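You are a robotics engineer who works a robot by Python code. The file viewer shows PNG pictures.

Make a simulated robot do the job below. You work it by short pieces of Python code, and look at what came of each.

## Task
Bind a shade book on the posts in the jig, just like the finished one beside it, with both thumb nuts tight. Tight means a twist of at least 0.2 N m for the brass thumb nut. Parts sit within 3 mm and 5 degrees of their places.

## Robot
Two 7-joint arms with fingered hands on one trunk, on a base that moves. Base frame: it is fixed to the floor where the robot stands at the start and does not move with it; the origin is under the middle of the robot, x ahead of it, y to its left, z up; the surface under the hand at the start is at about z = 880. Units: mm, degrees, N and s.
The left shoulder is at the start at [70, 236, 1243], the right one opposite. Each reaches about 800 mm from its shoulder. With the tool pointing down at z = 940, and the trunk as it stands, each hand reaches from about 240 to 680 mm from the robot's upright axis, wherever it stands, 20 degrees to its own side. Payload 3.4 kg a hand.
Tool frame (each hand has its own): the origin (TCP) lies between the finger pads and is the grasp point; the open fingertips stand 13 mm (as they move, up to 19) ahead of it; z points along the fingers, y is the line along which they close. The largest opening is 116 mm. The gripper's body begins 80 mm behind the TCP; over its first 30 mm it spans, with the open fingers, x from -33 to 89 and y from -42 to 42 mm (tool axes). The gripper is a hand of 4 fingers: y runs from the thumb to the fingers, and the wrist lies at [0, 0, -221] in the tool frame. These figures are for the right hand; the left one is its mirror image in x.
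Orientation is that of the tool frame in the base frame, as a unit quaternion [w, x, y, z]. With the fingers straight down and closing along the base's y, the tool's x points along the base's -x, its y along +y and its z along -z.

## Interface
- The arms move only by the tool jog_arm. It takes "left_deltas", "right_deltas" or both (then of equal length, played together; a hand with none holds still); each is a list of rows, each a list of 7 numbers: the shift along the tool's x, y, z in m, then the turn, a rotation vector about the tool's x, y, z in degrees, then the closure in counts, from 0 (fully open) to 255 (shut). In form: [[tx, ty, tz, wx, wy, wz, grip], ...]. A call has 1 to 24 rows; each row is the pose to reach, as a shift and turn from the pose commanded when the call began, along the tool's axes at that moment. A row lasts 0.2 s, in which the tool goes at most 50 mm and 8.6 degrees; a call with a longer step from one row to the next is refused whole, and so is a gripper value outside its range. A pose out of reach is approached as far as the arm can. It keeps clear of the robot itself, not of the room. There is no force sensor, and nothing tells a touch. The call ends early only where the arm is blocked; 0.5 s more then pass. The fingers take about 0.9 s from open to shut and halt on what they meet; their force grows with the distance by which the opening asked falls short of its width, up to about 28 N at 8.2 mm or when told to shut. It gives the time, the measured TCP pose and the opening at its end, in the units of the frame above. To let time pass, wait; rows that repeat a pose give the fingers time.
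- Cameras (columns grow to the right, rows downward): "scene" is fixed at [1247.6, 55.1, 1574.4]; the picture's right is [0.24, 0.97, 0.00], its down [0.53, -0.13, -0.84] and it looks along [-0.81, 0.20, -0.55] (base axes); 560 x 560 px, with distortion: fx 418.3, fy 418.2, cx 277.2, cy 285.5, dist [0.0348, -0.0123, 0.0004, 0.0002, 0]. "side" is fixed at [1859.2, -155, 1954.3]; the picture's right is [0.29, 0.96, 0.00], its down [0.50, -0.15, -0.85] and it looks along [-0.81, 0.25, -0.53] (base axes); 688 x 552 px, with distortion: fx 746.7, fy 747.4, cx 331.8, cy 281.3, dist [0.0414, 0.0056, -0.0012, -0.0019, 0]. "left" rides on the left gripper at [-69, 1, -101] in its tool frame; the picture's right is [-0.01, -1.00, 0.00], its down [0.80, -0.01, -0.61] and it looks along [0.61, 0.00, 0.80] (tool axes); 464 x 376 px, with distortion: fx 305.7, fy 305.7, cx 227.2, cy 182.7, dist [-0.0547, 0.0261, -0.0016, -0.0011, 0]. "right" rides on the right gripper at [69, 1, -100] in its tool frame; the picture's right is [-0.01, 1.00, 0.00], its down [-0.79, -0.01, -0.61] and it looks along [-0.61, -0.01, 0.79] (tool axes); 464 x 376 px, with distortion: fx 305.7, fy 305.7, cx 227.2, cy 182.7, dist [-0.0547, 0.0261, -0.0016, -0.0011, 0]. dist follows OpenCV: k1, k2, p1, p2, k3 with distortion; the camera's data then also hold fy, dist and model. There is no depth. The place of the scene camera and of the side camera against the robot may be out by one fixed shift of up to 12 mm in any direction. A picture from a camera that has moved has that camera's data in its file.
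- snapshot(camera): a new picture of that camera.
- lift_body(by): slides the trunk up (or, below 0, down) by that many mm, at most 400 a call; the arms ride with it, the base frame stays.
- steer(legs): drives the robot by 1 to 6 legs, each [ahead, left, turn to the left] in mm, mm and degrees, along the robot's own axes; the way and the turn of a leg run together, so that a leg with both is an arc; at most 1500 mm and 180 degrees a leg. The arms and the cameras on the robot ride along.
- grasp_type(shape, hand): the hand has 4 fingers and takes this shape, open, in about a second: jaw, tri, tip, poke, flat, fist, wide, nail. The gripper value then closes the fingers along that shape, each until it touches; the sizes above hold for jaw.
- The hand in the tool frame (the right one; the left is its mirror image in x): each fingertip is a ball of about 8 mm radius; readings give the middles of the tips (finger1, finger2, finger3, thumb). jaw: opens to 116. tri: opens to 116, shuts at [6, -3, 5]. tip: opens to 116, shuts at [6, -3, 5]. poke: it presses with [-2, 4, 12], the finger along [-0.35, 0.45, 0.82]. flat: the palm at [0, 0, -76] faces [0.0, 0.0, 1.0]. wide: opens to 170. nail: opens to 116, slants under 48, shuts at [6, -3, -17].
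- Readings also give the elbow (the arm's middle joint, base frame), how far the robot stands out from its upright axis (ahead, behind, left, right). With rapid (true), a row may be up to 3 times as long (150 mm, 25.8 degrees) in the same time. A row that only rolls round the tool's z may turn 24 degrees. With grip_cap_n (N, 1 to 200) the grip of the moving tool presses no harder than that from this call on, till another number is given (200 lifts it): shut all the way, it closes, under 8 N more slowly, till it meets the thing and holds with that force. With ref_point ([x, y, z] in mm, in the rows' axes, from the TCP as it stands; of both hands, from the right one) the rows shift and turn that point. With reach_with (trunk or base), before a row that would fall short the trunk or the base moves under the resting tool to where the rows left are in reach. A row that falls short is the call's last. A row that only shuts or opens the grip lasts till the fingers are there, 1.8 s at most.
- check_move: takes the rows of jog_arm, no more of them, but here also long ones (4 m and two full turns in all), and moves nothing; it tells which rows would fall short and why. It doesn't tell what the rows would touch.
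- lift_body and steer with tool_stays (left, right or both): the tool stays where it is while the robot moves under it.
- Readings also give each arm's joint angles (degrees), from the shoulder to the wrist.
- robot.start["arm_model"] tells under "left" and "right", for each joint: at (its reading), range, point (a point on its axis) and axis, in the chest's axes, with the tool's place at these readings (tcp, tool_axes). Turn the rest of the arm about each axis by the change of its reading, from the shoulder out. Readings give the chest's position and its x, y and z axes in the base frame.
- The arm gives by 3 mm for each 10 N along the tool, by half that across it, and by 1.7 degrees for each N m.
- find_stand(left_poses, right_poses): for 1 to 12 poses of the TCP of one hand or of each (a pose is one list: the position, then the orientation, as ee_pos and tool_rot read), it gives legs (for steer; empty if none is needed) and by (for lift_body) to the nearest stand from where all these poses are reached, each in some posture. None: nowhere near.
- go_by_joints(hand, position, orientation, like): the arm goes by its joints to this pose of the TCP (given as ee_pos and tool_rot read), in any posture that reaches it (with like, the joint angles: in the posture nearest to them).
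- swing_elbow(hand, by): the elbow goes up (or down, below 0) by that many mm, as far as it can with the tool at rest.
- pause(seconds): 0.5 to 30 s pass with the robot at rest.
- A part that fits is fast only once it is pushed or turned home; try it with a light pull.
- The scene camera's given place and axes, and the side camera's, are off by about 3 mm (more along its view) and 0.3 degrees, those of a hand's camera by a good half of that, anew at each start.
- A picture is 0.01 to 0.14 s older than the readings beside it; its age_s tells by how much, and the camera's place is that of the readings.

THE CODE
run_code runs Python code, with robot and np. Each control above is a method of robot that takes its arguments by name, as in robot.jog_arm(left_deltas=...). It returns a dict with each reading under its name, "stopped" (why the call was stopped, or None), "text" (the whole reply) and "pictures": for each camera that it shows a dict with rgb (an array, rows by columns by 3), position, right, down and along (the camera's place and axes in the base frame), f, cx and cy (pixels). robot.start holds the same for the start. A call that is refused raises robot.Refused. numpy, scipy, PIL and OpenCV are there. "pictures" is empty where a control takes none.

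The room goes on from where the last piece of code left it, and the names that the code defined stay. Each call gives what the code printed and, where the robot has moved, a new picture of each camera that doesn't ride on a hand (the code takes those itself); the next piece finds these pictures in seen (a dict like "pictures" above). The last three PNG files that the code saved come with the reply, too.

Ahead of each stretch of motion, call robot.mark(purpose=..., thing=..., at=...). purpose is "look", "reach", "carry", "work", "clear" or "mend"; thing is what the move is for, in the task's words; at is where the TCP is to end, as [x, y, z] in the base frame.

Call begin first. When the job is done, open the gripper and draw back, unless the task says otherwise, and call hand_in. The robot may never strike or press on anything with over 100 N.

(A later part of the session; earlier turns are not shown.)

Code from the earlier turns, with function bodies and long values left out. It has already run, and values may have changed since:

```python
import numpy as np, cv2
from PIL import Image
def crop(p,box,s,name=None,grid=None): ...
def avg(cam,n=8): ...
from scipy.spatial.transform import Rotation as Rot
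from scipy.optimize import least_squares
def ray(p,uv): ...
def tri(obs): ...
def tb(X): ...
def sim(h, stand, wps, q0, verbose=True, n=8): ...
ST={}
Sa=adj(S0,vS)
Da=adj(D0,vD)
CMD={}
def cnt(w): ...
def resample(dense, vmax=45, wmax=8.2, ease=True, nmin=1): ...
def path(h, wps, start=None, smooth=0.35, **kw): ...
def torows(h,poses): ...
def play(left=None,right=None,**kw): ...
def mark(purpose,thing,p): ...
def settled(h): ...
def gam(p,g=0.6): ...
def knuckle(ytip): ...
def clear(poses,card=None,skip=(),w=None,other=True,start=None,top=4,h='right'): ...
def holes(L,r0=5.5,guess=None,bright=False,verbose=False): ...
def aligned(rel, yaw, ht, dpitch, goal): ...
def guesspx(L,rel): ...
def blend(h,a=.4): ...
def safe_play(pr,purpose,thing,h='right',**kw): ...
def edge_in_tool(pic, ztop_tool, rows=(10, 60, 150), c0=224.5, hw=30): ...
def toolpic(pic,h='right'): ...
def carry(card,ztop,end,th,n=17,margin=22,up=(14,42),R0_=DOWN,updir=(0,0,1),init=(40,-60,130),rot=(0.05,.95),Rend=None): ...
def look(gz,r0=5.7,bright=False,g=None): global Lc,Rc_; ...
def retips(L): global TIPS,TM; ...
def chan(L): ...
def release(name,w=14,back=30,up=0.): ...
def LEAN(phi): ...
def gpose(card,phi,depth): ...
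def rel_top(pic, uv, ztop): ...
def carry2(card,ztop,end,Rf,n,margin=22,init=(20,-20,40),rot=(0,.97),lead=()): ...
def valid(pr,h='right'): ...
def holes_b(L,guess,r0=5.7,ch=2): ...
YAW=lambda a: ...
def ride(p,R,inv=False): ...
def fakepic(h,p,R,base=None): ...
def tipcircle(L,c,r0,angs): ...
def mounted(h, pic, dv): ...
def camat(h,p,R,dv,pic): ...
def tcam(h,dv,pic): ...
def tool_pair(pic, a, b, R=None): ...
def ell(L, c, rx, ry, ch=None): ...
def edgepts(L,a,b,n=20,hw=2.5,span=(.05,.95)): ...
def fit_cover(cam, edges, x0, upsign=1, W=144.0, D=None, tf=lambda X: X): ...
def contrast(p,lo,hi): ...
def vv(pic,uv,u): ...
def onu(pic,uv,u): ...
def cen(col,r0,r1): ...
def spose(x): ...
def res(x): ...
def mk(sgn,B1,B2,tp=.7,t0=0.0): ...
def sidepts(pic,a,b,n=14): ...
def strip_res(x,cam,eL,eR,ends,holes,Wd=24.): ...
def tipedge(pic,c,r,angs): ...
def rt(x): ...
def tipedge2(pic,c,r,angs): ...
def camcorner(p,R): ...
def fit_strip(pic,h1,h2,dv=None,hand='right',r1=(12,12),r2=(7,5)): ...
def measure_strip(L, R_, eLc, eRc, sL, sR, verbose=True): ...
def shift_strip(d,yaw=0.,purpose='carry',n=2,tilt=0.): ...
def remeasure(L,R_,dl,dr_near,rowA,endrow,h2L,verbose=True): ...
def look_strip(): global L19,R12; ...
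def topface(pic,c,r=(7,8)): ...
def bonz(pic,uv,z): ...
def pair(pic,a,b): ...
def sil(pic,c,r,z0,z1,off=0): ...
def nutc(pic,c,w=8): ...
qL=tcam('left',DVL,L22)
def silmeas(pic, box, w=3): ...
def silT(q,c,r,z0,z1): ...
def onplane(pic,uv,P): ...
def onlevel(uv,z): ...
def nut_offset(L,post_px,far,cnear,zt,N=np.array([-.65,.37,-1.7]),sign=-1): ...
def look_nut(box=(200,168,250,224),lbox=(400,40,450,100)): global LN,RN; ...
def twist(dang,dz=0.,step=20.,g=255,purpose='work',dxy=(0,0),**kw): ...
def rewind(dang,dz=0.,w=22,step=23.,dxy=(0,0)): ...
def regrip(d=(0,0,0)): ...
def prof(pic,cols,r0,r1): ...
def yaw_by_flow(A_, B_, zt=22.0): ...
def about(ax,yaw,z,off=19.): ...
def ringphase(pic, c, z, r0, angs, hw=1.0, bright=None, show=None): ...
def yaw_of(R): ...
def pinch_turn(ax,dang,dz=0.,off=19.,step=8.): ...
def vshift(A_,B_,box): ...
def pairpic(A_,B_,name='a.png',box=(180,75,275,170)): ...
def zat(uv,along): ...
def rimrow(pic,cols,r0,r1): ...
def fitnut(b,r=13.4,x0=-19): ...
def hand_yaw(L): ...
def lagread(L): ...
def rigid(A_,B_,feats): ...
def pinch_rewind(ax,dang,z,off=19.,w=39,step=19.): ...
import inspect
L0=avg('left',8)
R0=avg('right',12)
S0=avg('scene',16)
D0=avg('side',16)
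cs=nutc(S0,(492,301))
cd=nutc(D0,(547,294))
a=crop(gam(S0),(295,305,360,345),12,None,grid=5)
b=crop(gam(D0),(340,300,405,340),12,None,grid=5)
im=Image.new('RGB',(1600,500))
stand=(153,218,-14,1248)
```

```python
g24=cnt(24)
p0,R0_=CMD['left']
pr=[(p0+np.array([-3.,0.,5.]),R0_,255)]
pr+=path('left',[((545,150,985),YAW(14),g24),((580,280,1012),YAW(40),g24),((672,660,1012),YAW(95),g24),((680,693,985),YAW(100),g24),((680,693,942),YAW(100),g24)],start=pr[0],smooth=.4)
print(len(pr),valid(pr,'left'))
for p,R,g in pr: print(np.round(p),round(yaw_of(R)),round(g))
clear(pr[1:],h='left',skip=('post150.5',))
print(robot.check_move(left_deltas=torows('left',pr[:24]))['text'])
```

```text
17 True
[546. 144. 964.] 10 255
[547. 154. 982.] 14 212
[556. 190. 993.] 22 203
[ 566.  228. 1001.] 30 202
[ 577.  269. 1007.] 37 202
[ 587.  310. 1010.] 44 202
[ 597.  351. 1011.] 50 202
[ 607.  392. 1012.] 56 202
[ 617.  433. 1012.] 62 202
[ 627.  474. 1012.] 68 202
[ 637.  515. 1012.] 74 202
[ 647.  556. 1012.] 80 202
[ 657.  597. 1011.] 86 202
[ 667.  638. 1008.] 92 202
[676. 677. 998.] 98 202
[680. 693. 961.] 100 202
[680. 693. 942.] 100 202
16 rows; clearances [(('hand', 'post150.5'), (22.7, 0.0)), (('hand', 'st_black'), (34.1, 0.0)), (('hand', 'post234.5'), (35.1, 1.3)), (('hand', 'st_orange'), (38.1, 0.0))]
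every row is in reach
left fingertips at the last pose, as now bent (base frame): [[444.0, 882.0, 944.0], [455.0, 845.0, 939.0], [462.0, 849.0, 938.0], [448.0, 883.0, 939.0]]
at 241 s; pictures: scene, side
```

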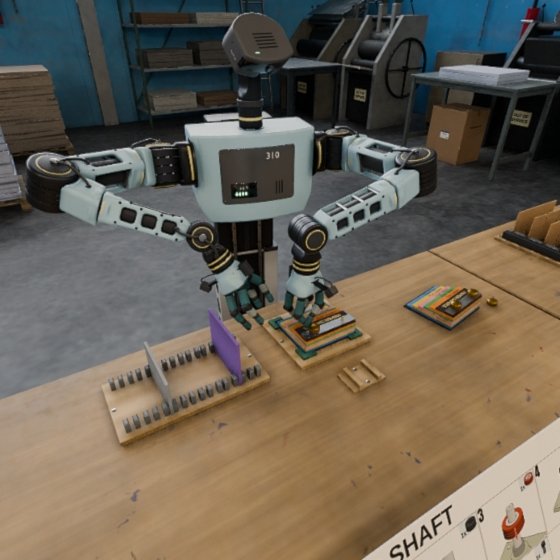

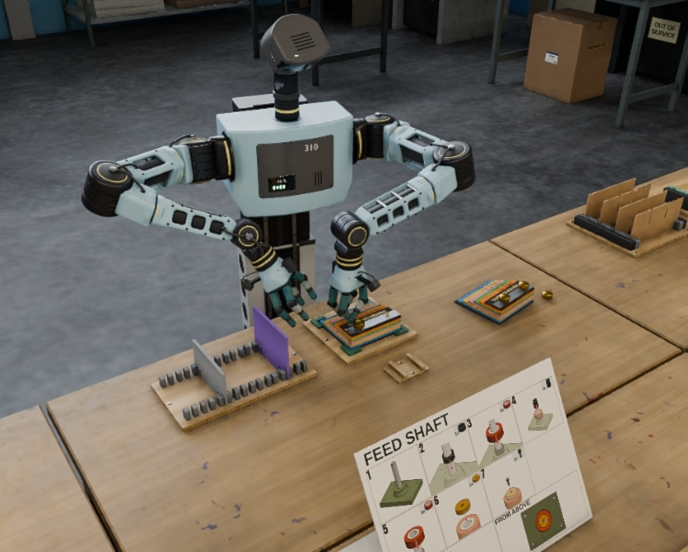

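```python
mark('reach','brass thumb nut',pr[-1][0]); r=play(left=pr)
L1=avg('left',8); crop(gam(L1),(0,0,464,376),3,'a.png',grid=20); print(ST['left_fingertips'])
```

```text
left at [682.94 696.76 942.9 ] err [2.94 3.76 0.9 ] roterr [ 0.16 -0.01  0.17] open 25.1 q [90.8, 86.1, -106.6, 75.6, -86.1, 74.5, 13.0] t 245.4
[[-19.1, 20.5, 4.1], [19.0, 20.1, 4.8], [19.0, -20.4, 4.2], [-17.8, -19.6, 4.2]]
at 245 s; pictures: scene, side, a.png
```

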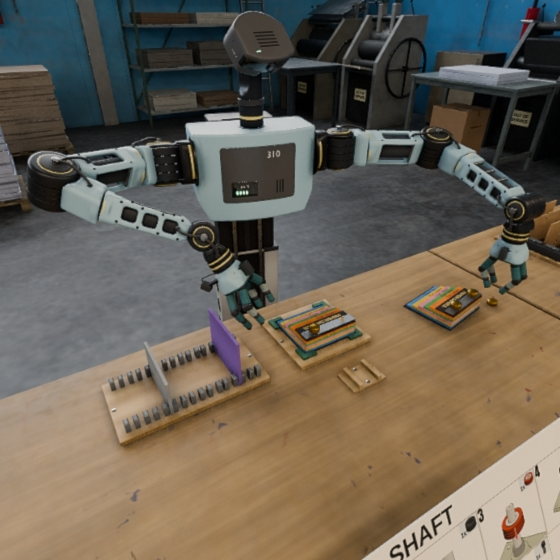

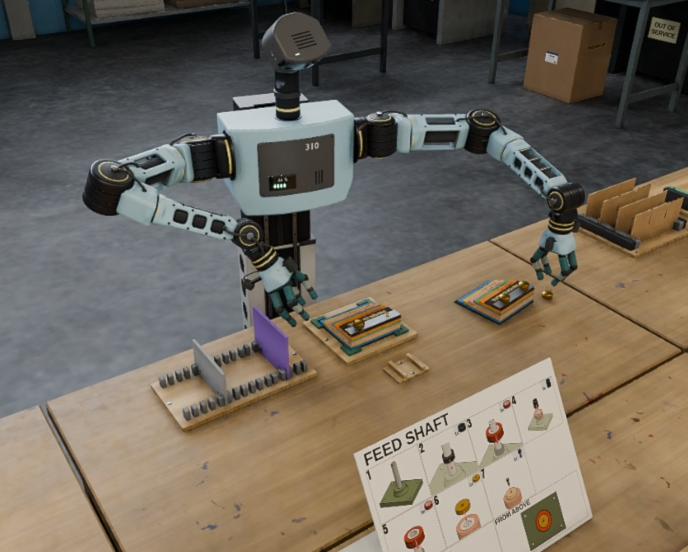

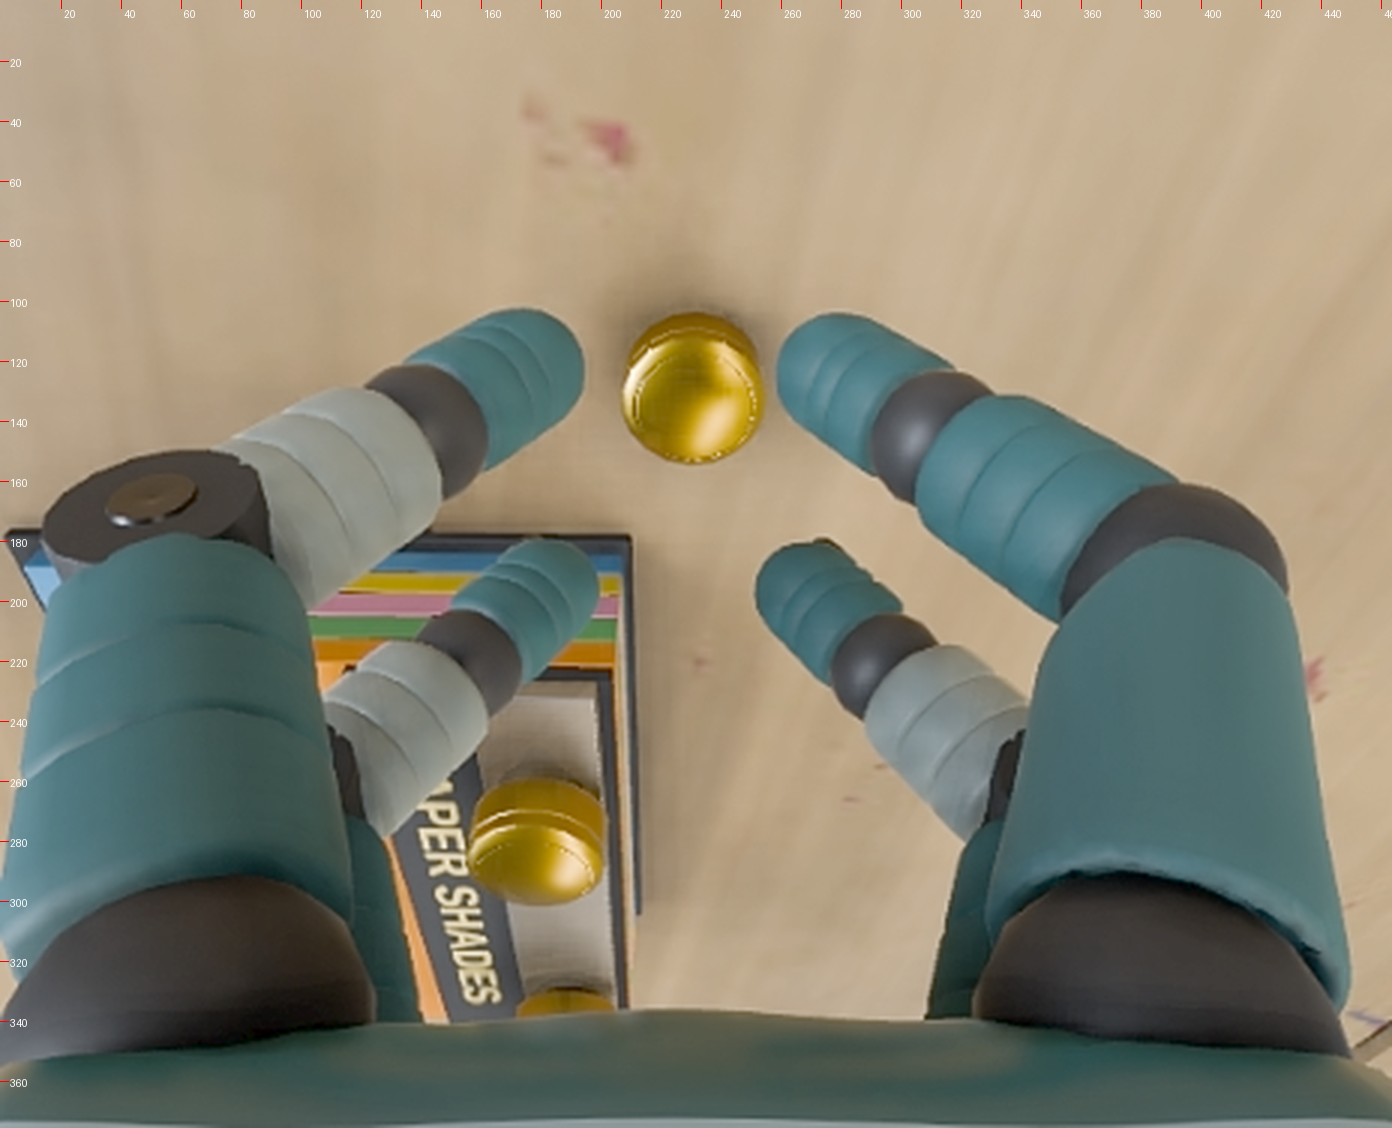

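```python
ps,Rs=settled('left'); print(ps,ps-CMD['left'][0],np.degrees(Rot.from_matrix(Rs@CMD['left'][1].T).as_rotvec()))
crop(gam(L1),(195,92,265,165),12,'a.png',grid=5)
s=least_squares(lambda x:silT(qL,x[:2],13.4,x[2]+x[3],x[2])-np.array([206.6,253.8,103.2,153.7]),[0,0.1,48,12],diff_step=1e-4); print(s.x,s.fun)
print('nut top',ps+Rs@np.array([s.x[0],s.x[1],s.x[2]]))
for z in (894,895,896): 
    s=least_squares(lambda x:silT(qL,x[:2],13.4,ps[2]-z+12,ps[2]-z)-np.array([206.6,253.8,103.2,153.7]),[0,0.1],diff_step=1e-4); print(z,s.x,s.fun)
# finished book's side
for uv,z in (((210,178),878),((208,224),921),((5,177),878)):
    o,d=ray(qL,np.array(uv)); o=ps+Rs@o; d=Rs@d; X=o+d*(z-o[2])/d[2]; print(X,Rs.T@(X-ps))
```

```text
[682.66 696.58 941.68] [ 2.66  3.58 -0.32] [ 0.04 -0.1   0.21]
[11.25 -2.57 51.15 13.77] [0. 0. 0. 0.]
nut top [687.27 686.   890.53]
894 [ 9.07 -2.52] [-0.57  0.57  0.06 -0.  ]
895 [ 8.57 -2.5 ] [-0.73  0.73 -0.08  0.18]
896 [ 8.06 -2.49] [-0.89  0.89 -0.22  0.36]
[681.52 645.03 878.  ] [50.55 10.36 63.65]
[682.3  644.85 921.  ] [50.85  9.55 20.65]
[543.32 619.68 878.  ] [ 51.   150.87  63.4 ]
at 245 s; pictures: a.png
```

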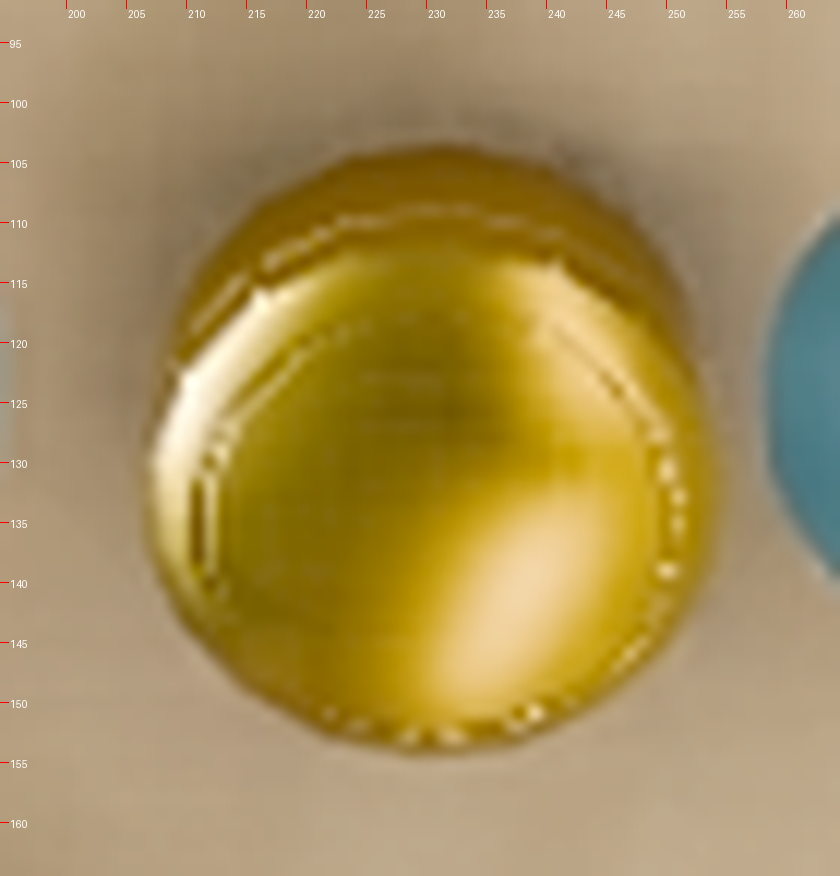

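```python
CMD['left']=(np.array([682.7,696.6,942.2]),Rs.copy()); psA,RsA,LA=ps,Rs,L1
tgt=ps+Rs@np.array([9.8,-2.5,0]); tgt[2]=916
pr=path('left',[(tgt,YAW(100),g24)],vmax=16)
safe_play(pr,'reach','brass thumb nut',h='left')
L2=avg('left',8); crop(gam(L2),(185,110,265,200),11,'a.png',grid=5); ps,Rs=settled('left'); print(ps,ps-CMD['left'][0])
```

```text
left at [685.21 687.71 915.7 ] err [-1.64  0.33 -0.3 ] roterr [ 0.16 -0.01  0.17] open 25.1 q [87.3, 83.8, -108.1, 74.8, -84.8, 69.8, 14.1] t 246.3
[684.58 688.12 915.35] [-2.27  0.75 -0.65]
at 246 s; pictures: scene, side, a.png
```

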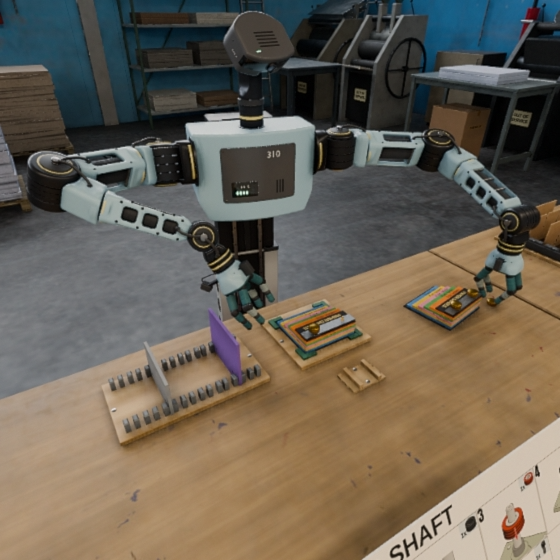

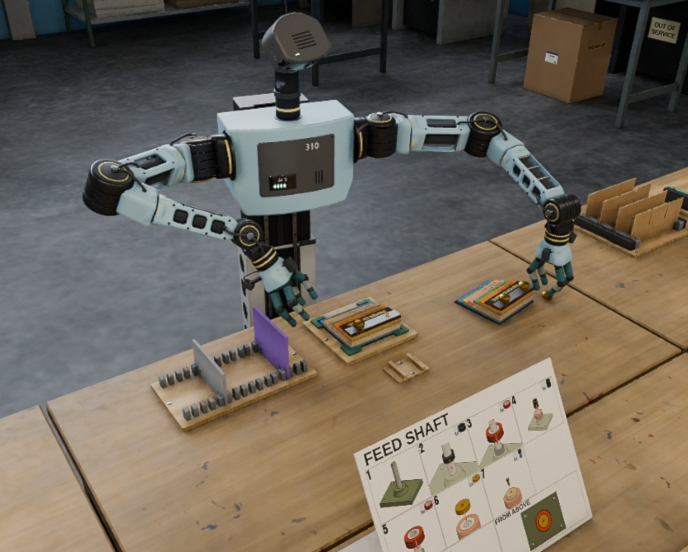

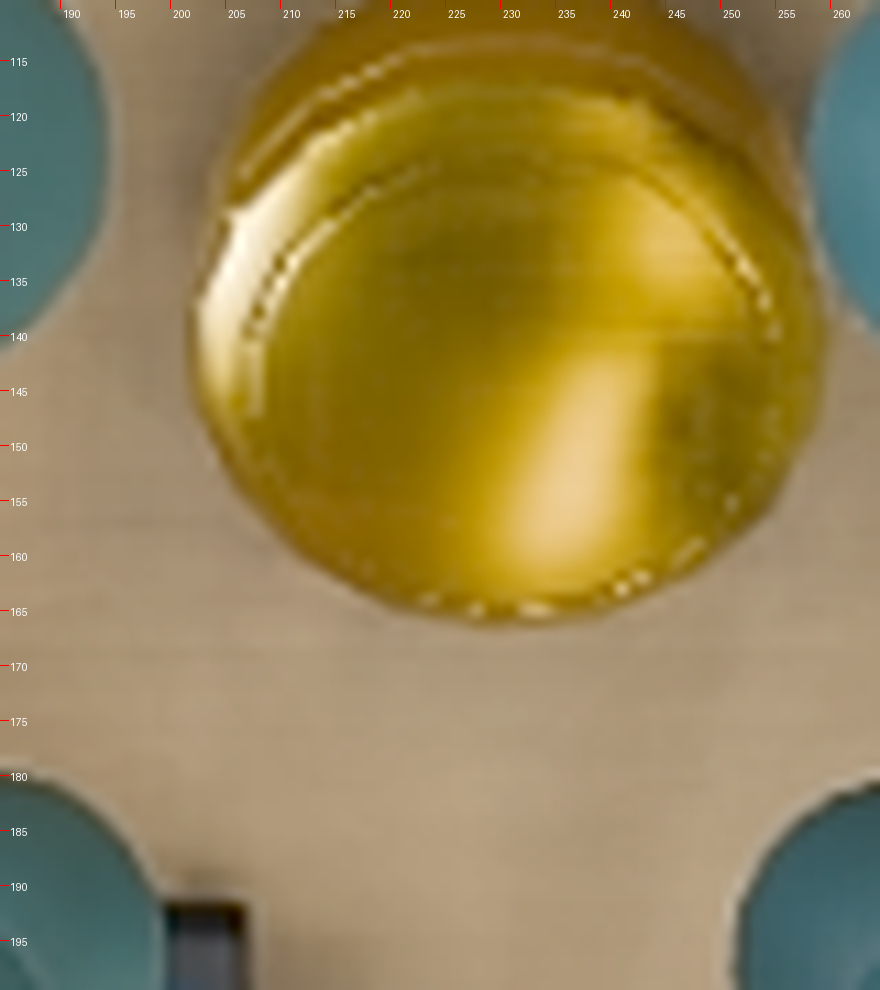

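```python
crop(gam(L2),(190,98,270,175),11,'a.png',grid=5)
def silbox(L,box):
    x0,y0,x1,y1=box; P=L['rgb'][y0:y1,x0:x1].astype(float); b=P[...,2]/(P[...,0]+1)
    import scipy.ndimage as ndi
    bb=ndi.zoom(b,8,order=1,grid_mode=True,mode='nearest'); m=bb<0.42
    lab,n=ndi.label(m); k=np.argmax(np.bincount(lab.ravel())[1:])+1; Y,X=np.nonzero(lab==k)
    return np.array([X.min()/8-.5+x0,(X.max()+1)/8-.5+x0,Y.min()/8-.5+y0,(Y.max()+1)/8-.5+y0])
bA=silbox(LA,(195,92,265,165)); bB=silbox(L2,(190,98,270,175)); print(bA,bB)
bB_=np.array([201.5,259.5,bB[2],166.2])
for b in (bB,bB_): print(fitnut(b,x0=0))
def res(x):
    out=[]
    for (p,R,b) in ((psA,RsA,np.array([206.6,253.8,103.2,153.7])),(ps,Rs,bB_)):
        c=R.T@(x[:3]-p); out+=list(silT(qL,c[:2],x[4],c[2]+x[3],c[2])-b)
    return np.array(out)
s=least_squares(res,[686,687,893,13,13.4],diff_step=1e-6); print(s.x,s.fun, Rs.T@(s.x[:3]-ps))
```

```text
[205.75 255.75 102.75 154.75] [201.12 260.75 104.12 167.  ]
[-2.95 -2.45 16.6  13.61]
[-1.08 -2.31 20.01 14.61]
[688.3  681.7  881.72  15.43  14.56] [-0.52  0.87 -1.82  0.08  0.49 -0.79  1.52 -0.03] [ 7.05 -2.46 33.62]
at 246 s; pictures: a.png
```

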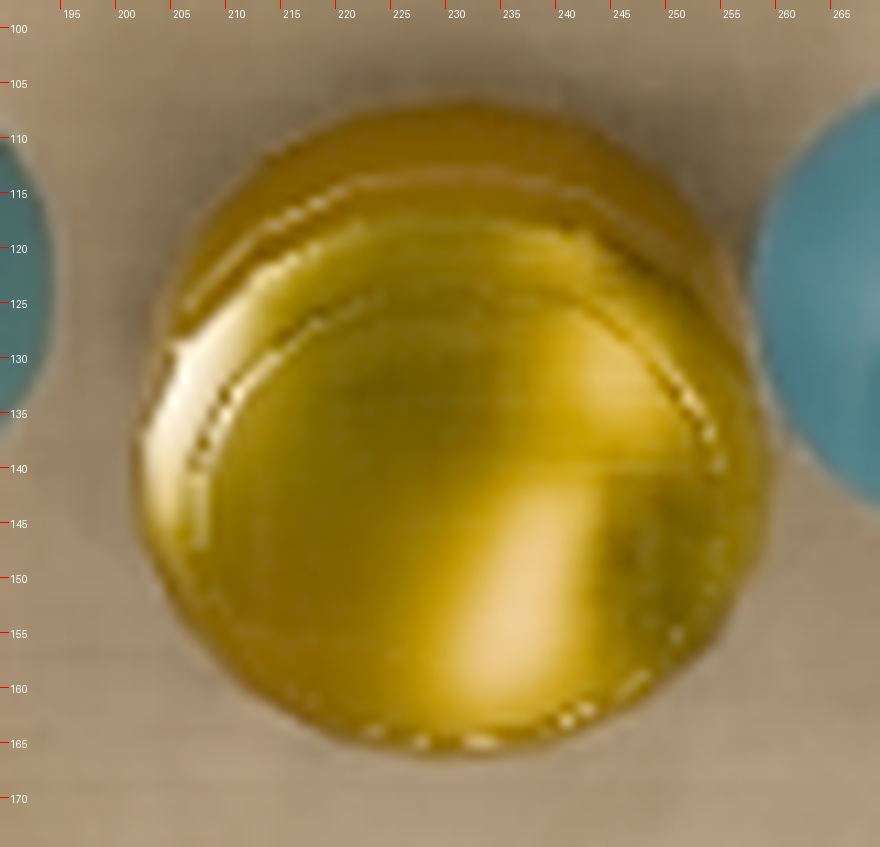

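```python
bB_=np.array([201.4,259.6,106.6,166.2])
x=fitnut(bB_,x0=0); print(x, ps+Rs@x[:3])
s=least_squares(res,[686,687,893,13,13.4],diff_step=1e-6); print(s.x,s.fun, Rs.T@(s.x[:3]-ps))
print(fitnut(np.array([191,257,128,196.]),x0=0))
print(CMD['left'][0],ps)
```

```text
[-1.35 -2.3  19.61 11.54] [686.63 689.91 895.74]
[687.52 685.36 888.33  12.89  13.95] [-0.48  0.84 -0.7  -0.22  0.43 -0.73  0.58  0.21] [ 3.3  -2.36 27.01]
[-0.4   0.49 -1.88 13.68]
[686.85 687.38 916.  ] [684.58 688.12 915.35]
at 246 s; pictures: none, as the robot has not moved
```

```python
tgt=CMD['left'][0]+Rs@np.array([-0.5,-2.5,0]); tgt[2]=896.0
pr=path('left',[(tgt,YAW(100),g24)],vmax=12)
safe_play(pr,'reach','brass thumb nut',h='left')
L3=avg('left',8); crop(gam(L3),(180,115,275,210),9,'a.png',grid=5); ps,Rs=settled('left'); print(ps,ps-CMD['left'][0],ST['left_fingertips'])
```

```text
left at [686.52 688.25 896.6 ] err [-2.7  -0.06  0.6 ] roterr [ 0.16 -0.01  0.17] open 25.1 q [84.7, 82.0, -109.0, 72.6, -83.3, 66.6, 13.3] t 247.2
[685.8  688.43 896.83] [-3.43  0.11  0.83] [[-19.1, 20.5, 4.1], [19.0, 20.1, 4.8], [19.0, -20.4, 4.2], [-17.8, -19.6, 4.2]]
at 247 s; pictures: scene, side, a.png
```

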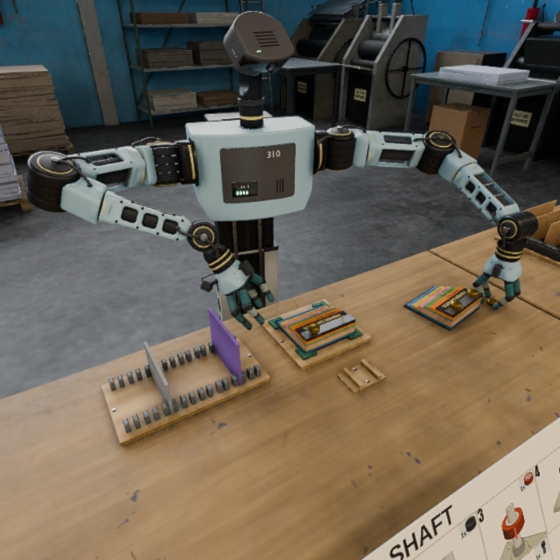

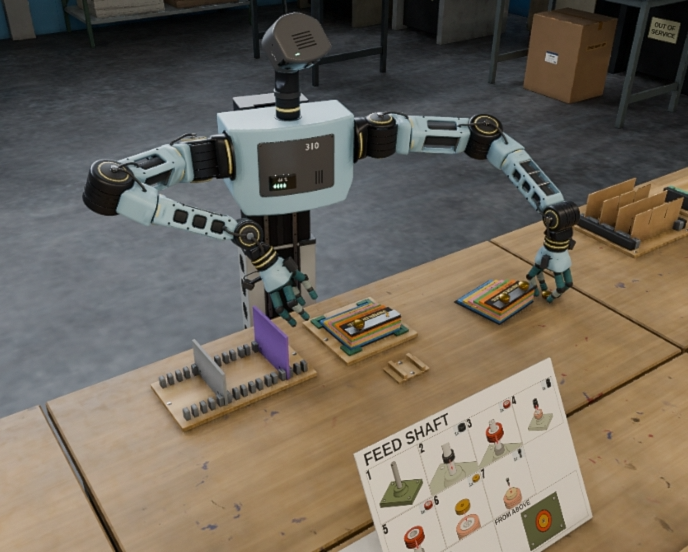

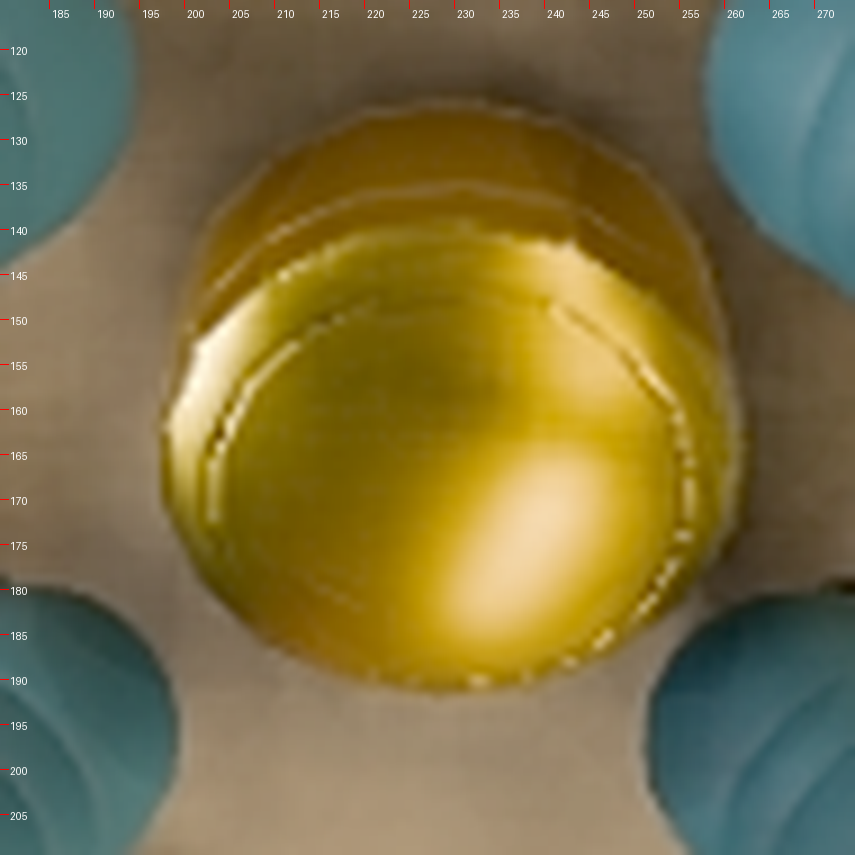

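```python
x=fitnut(np.array([197.3,262.4,125.3,191.3]),x0=0); print(x, ps+Rs@x[:3])
```

```text
[-0.98 -1.89  0.67 12.45] [687.48 689.73 896.17]
at 247 s; pictures: none, as the robot has not moved
```

```python
tgt=CMD['left'][0]+Rs@np.array([-0.2,-2.0,2.3])
mark('reach','brass thumb nut',tgt)
r=play(left=[(tgt,YAW(100),g24),(tgt,YAW(100),255)],grip_cap_n=200)
L4=avg('left',8); crop(gam(L4),(170,105,285,220),8,'a.png',grid=5); ps,Rs=settled('left'); print(ps,ps-CMD['left'][0],ST['left_fingertips'])
```

```text
left at [687.87 688.89 893.4 ] err [-3.29  0.02 -0.3 ] roterr [ 0.16 -0.01  0.17] open 0.3 q [84.3, 81.3, -109.1, 71.5, -82.7, 66.2, 12.8] t 249.0
[687.71 689.26 892.99] [-3.45  0.4  -0.71] [[-19.3, 1.8, 1.2], [18.7, 3.0, 4.2], [18.6, -2.0, 2.8], [-18.5, -4.2, 1.9]]
at 249 s; pictures: scene, side, a.png
```

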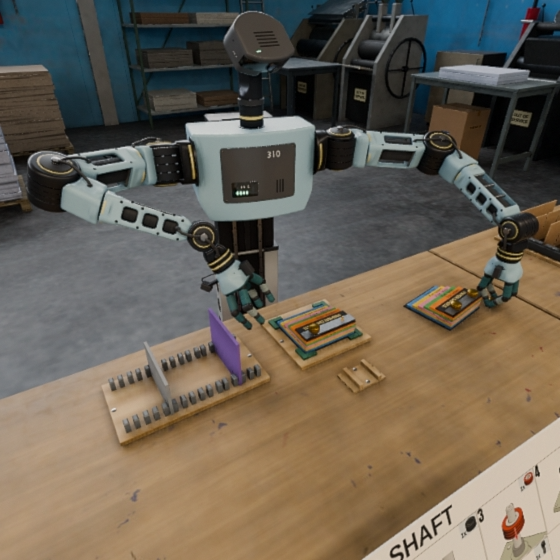

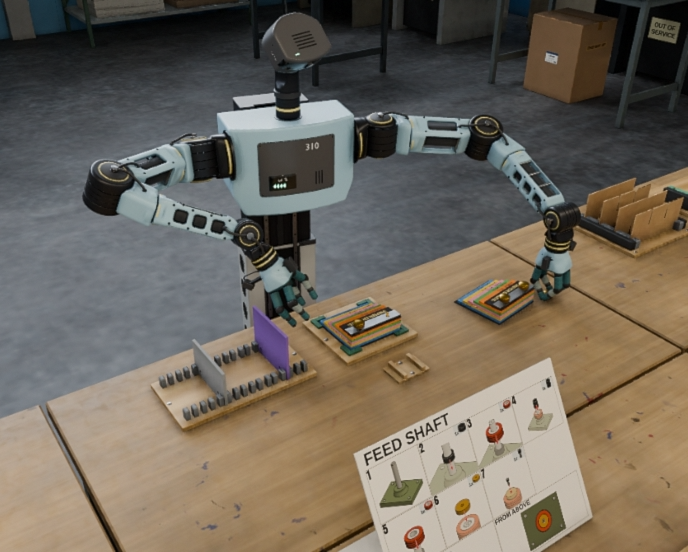

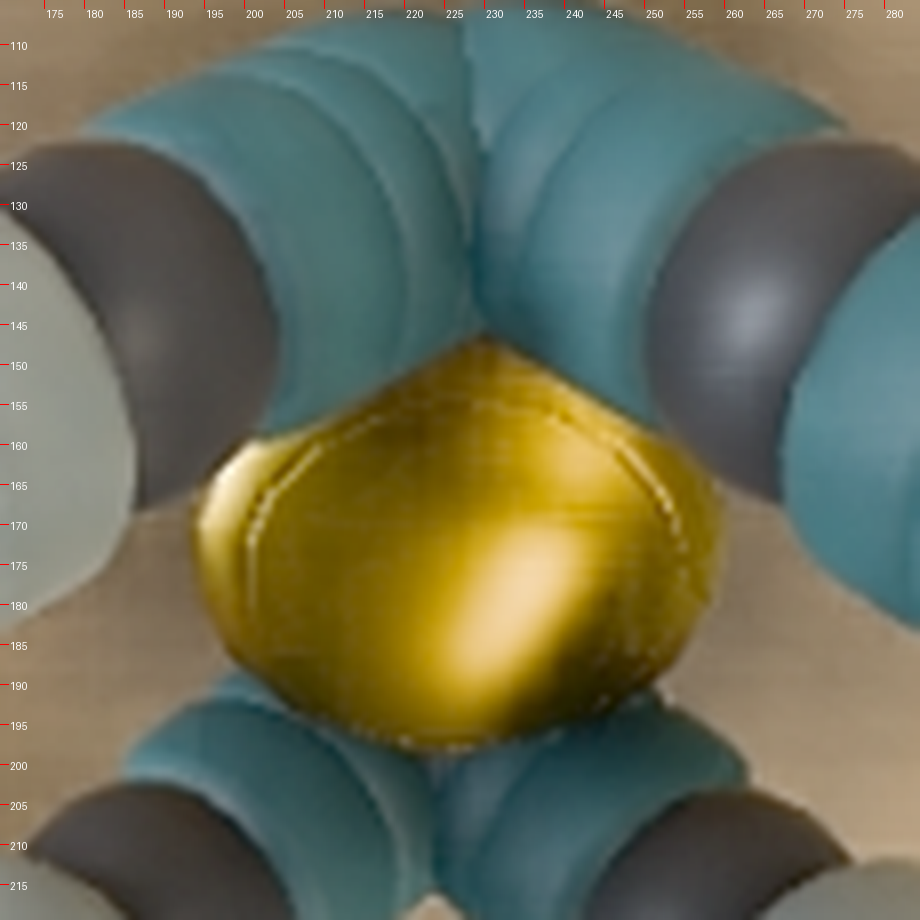

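```python
p0,R0_=CMD['left']
pr=[(p0+np.array([0,0,z]),R0_,255) for z in (6,16)]
pr+=path('left',[((688,690,985),YAW(100),255),((665,600,1018),YAW(110),255),((600,270,1022),YAW(150),255),((595,236,1012),YAW(155),255)],start=pr[-1],smooth=.35,vmax=36)
print(len(pr),valid(pr,'left'))
for p,R,g in pr: print(np.round(p),round(yaw_of(R)),end='; ')
clear(pr,h='left')
safe_play(pr,'carry','brass thumb nut',h='left')
L5=avg('left',10); R5=avg('right',16); ps,Rs=settled('left'); print(ps,ps-CMD['left'][0],ST['left_fingertips'])
crop(gam(L5),(0,0,464,376),3,'a.png',grid=20); crop(gam(R5),(180,130,360,290),7,'b.png',grid=10)
```

```text
18 True
[691. 689. 900.] 100; [691. 689. 910.] 100; [690. 689. 931.] 100; [689. 689. 967.] 100; [682. 667. 993.] 103; [ 674.  635. 1005.] 106; [ 666.  601. 1013.] 110; [ 659.  566. 1016.] 114; [ 652.  531. 1018.] 118; [ 645.  496. 1019.] 123; [ 638.  461. 1020.] 127; [ 631.  426. 1020.] 131; [ 624.  391. 1021.] 135; [ 617.  356. 1021.] 140; [ 610.  321. 1021.] 144; [ 603.  286. 1021.] 148; [ 597.  251. 1016.] 153; [ 595.  236. 1012.] 155; 18 rows; clearances [(('hand', 'table'), (6.7, 0.0)), (('hand', 'post234.5'), (48.9, 17.0)), (('hand', 'st_black'), (64.0, 17.0)), (('hand', 'st_orange'), (68.0, 17.0))]
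left at [ 592.48  234.91 1013.1 ] err [-2.52 -1.09  1.1 ] roterr [-0.17  0.19 -0.16] open 0.3 q [94.8, 42.0, -98.7, 112.6, -88.8, 83.4, 148.8] t 253.8
[ 592.28  236.25 1012.04] [-2.72  0.25  0.04] [[-19.3, 1.8, 1.2], [19.0, 4.2, 4.0], [18.6, -2.0, 2.8], [-18.5, -4.2, 1.9]]
at 254 s; pictures: scene, side, a.png, b.png
```

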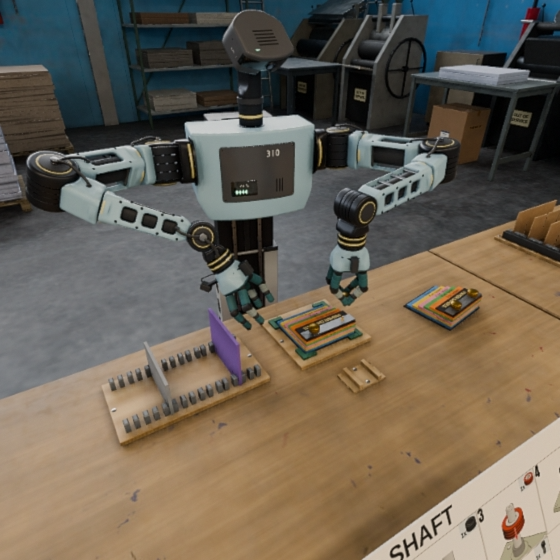

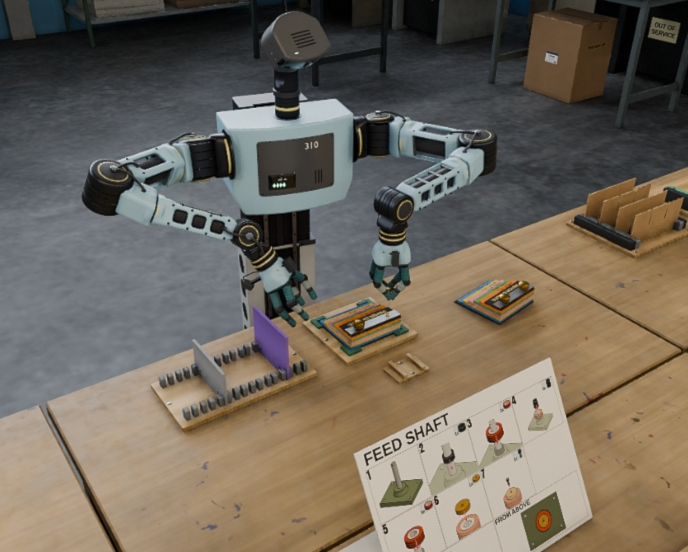

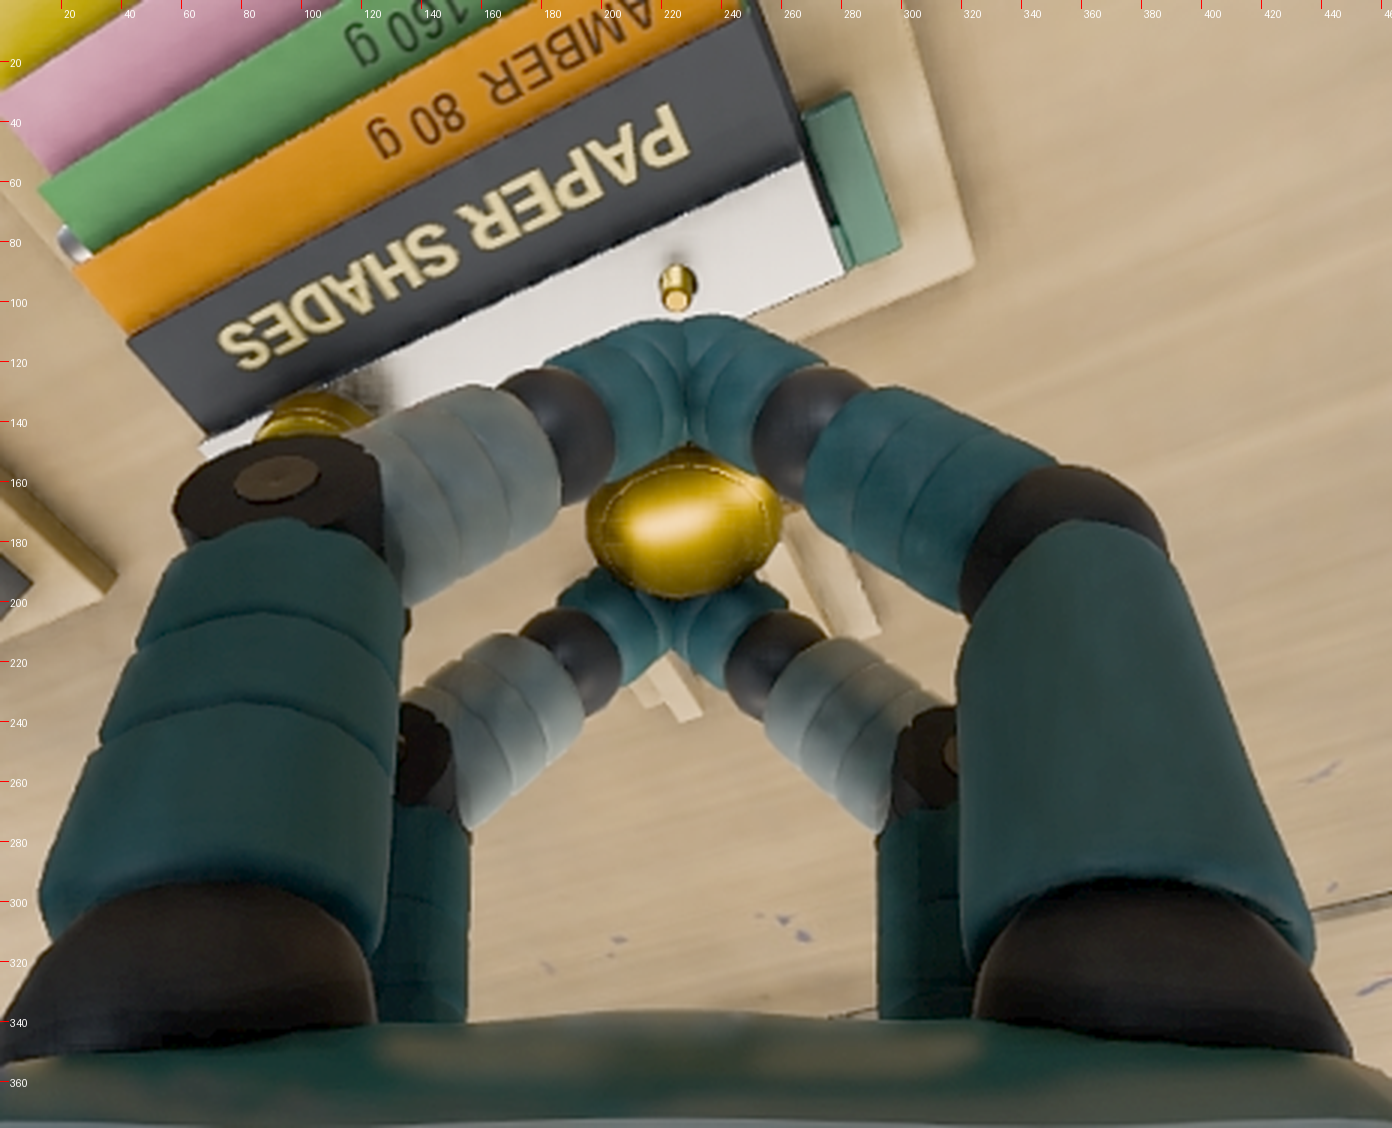

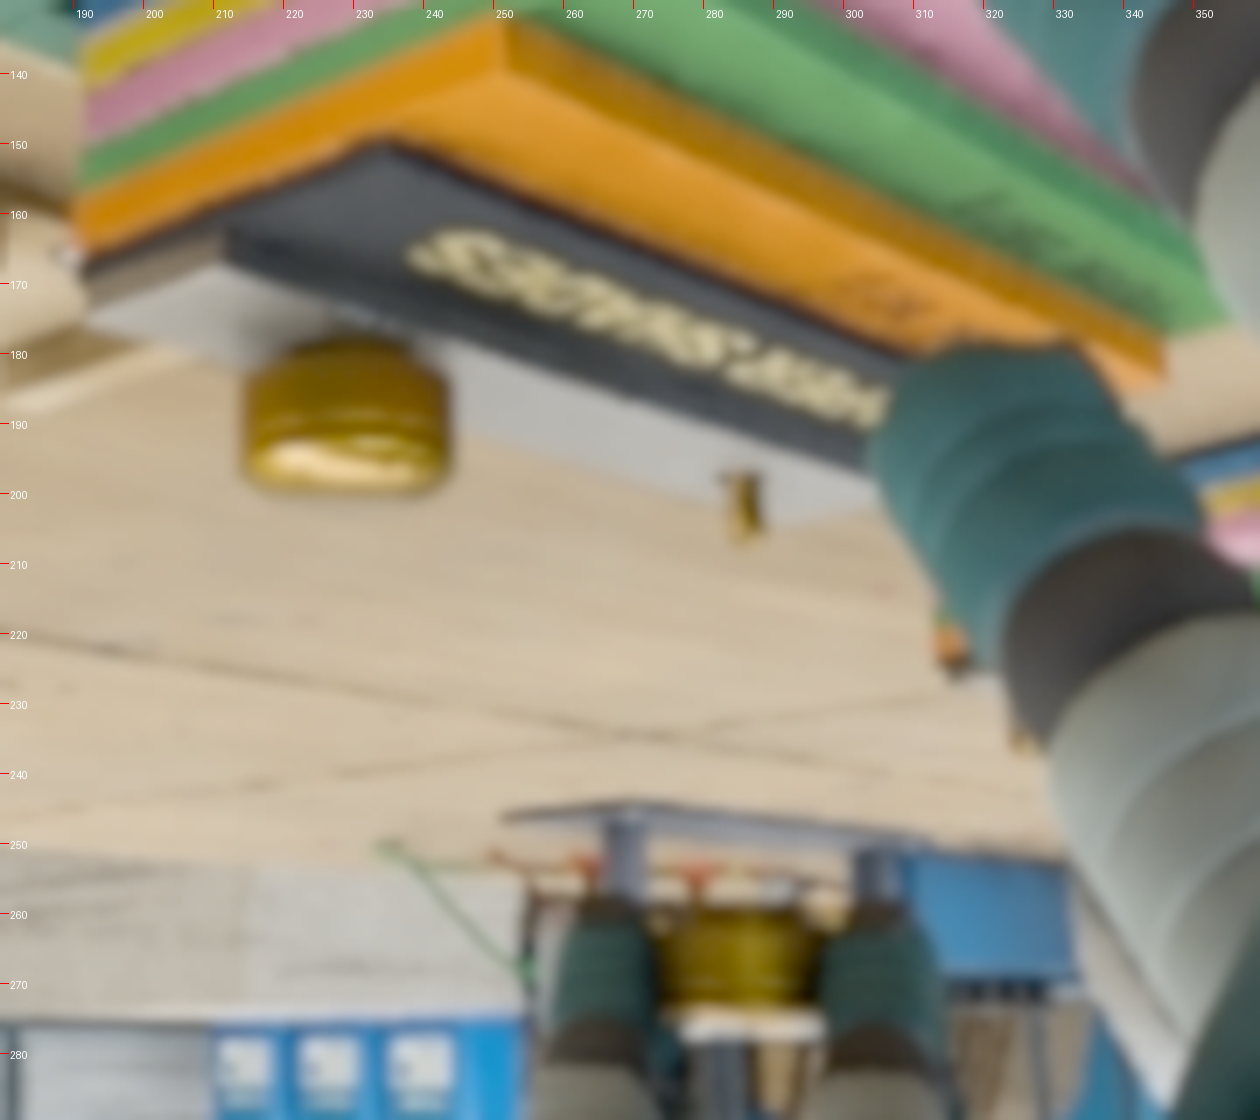

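```python
a=crop(gam(L5),(210,78,242,110),22,None,grid=2); b=crop(gam(L5),(250,40,295,100),12,None,grid=5); c=crop(gam(L5),(185,140,270,205),8,None,grid=5)
im=Image.new('RGB',(1300,1250)); im.paste(a,(0,0)); im.paste(b,(720,0)); im.paste(c,(0,725)); im.save('a.png')
crop(gam(R5),(250,245,320,290),16,'b.png',grid=5)
```

```text
at 254 s; pictures: a.png, b.png
```

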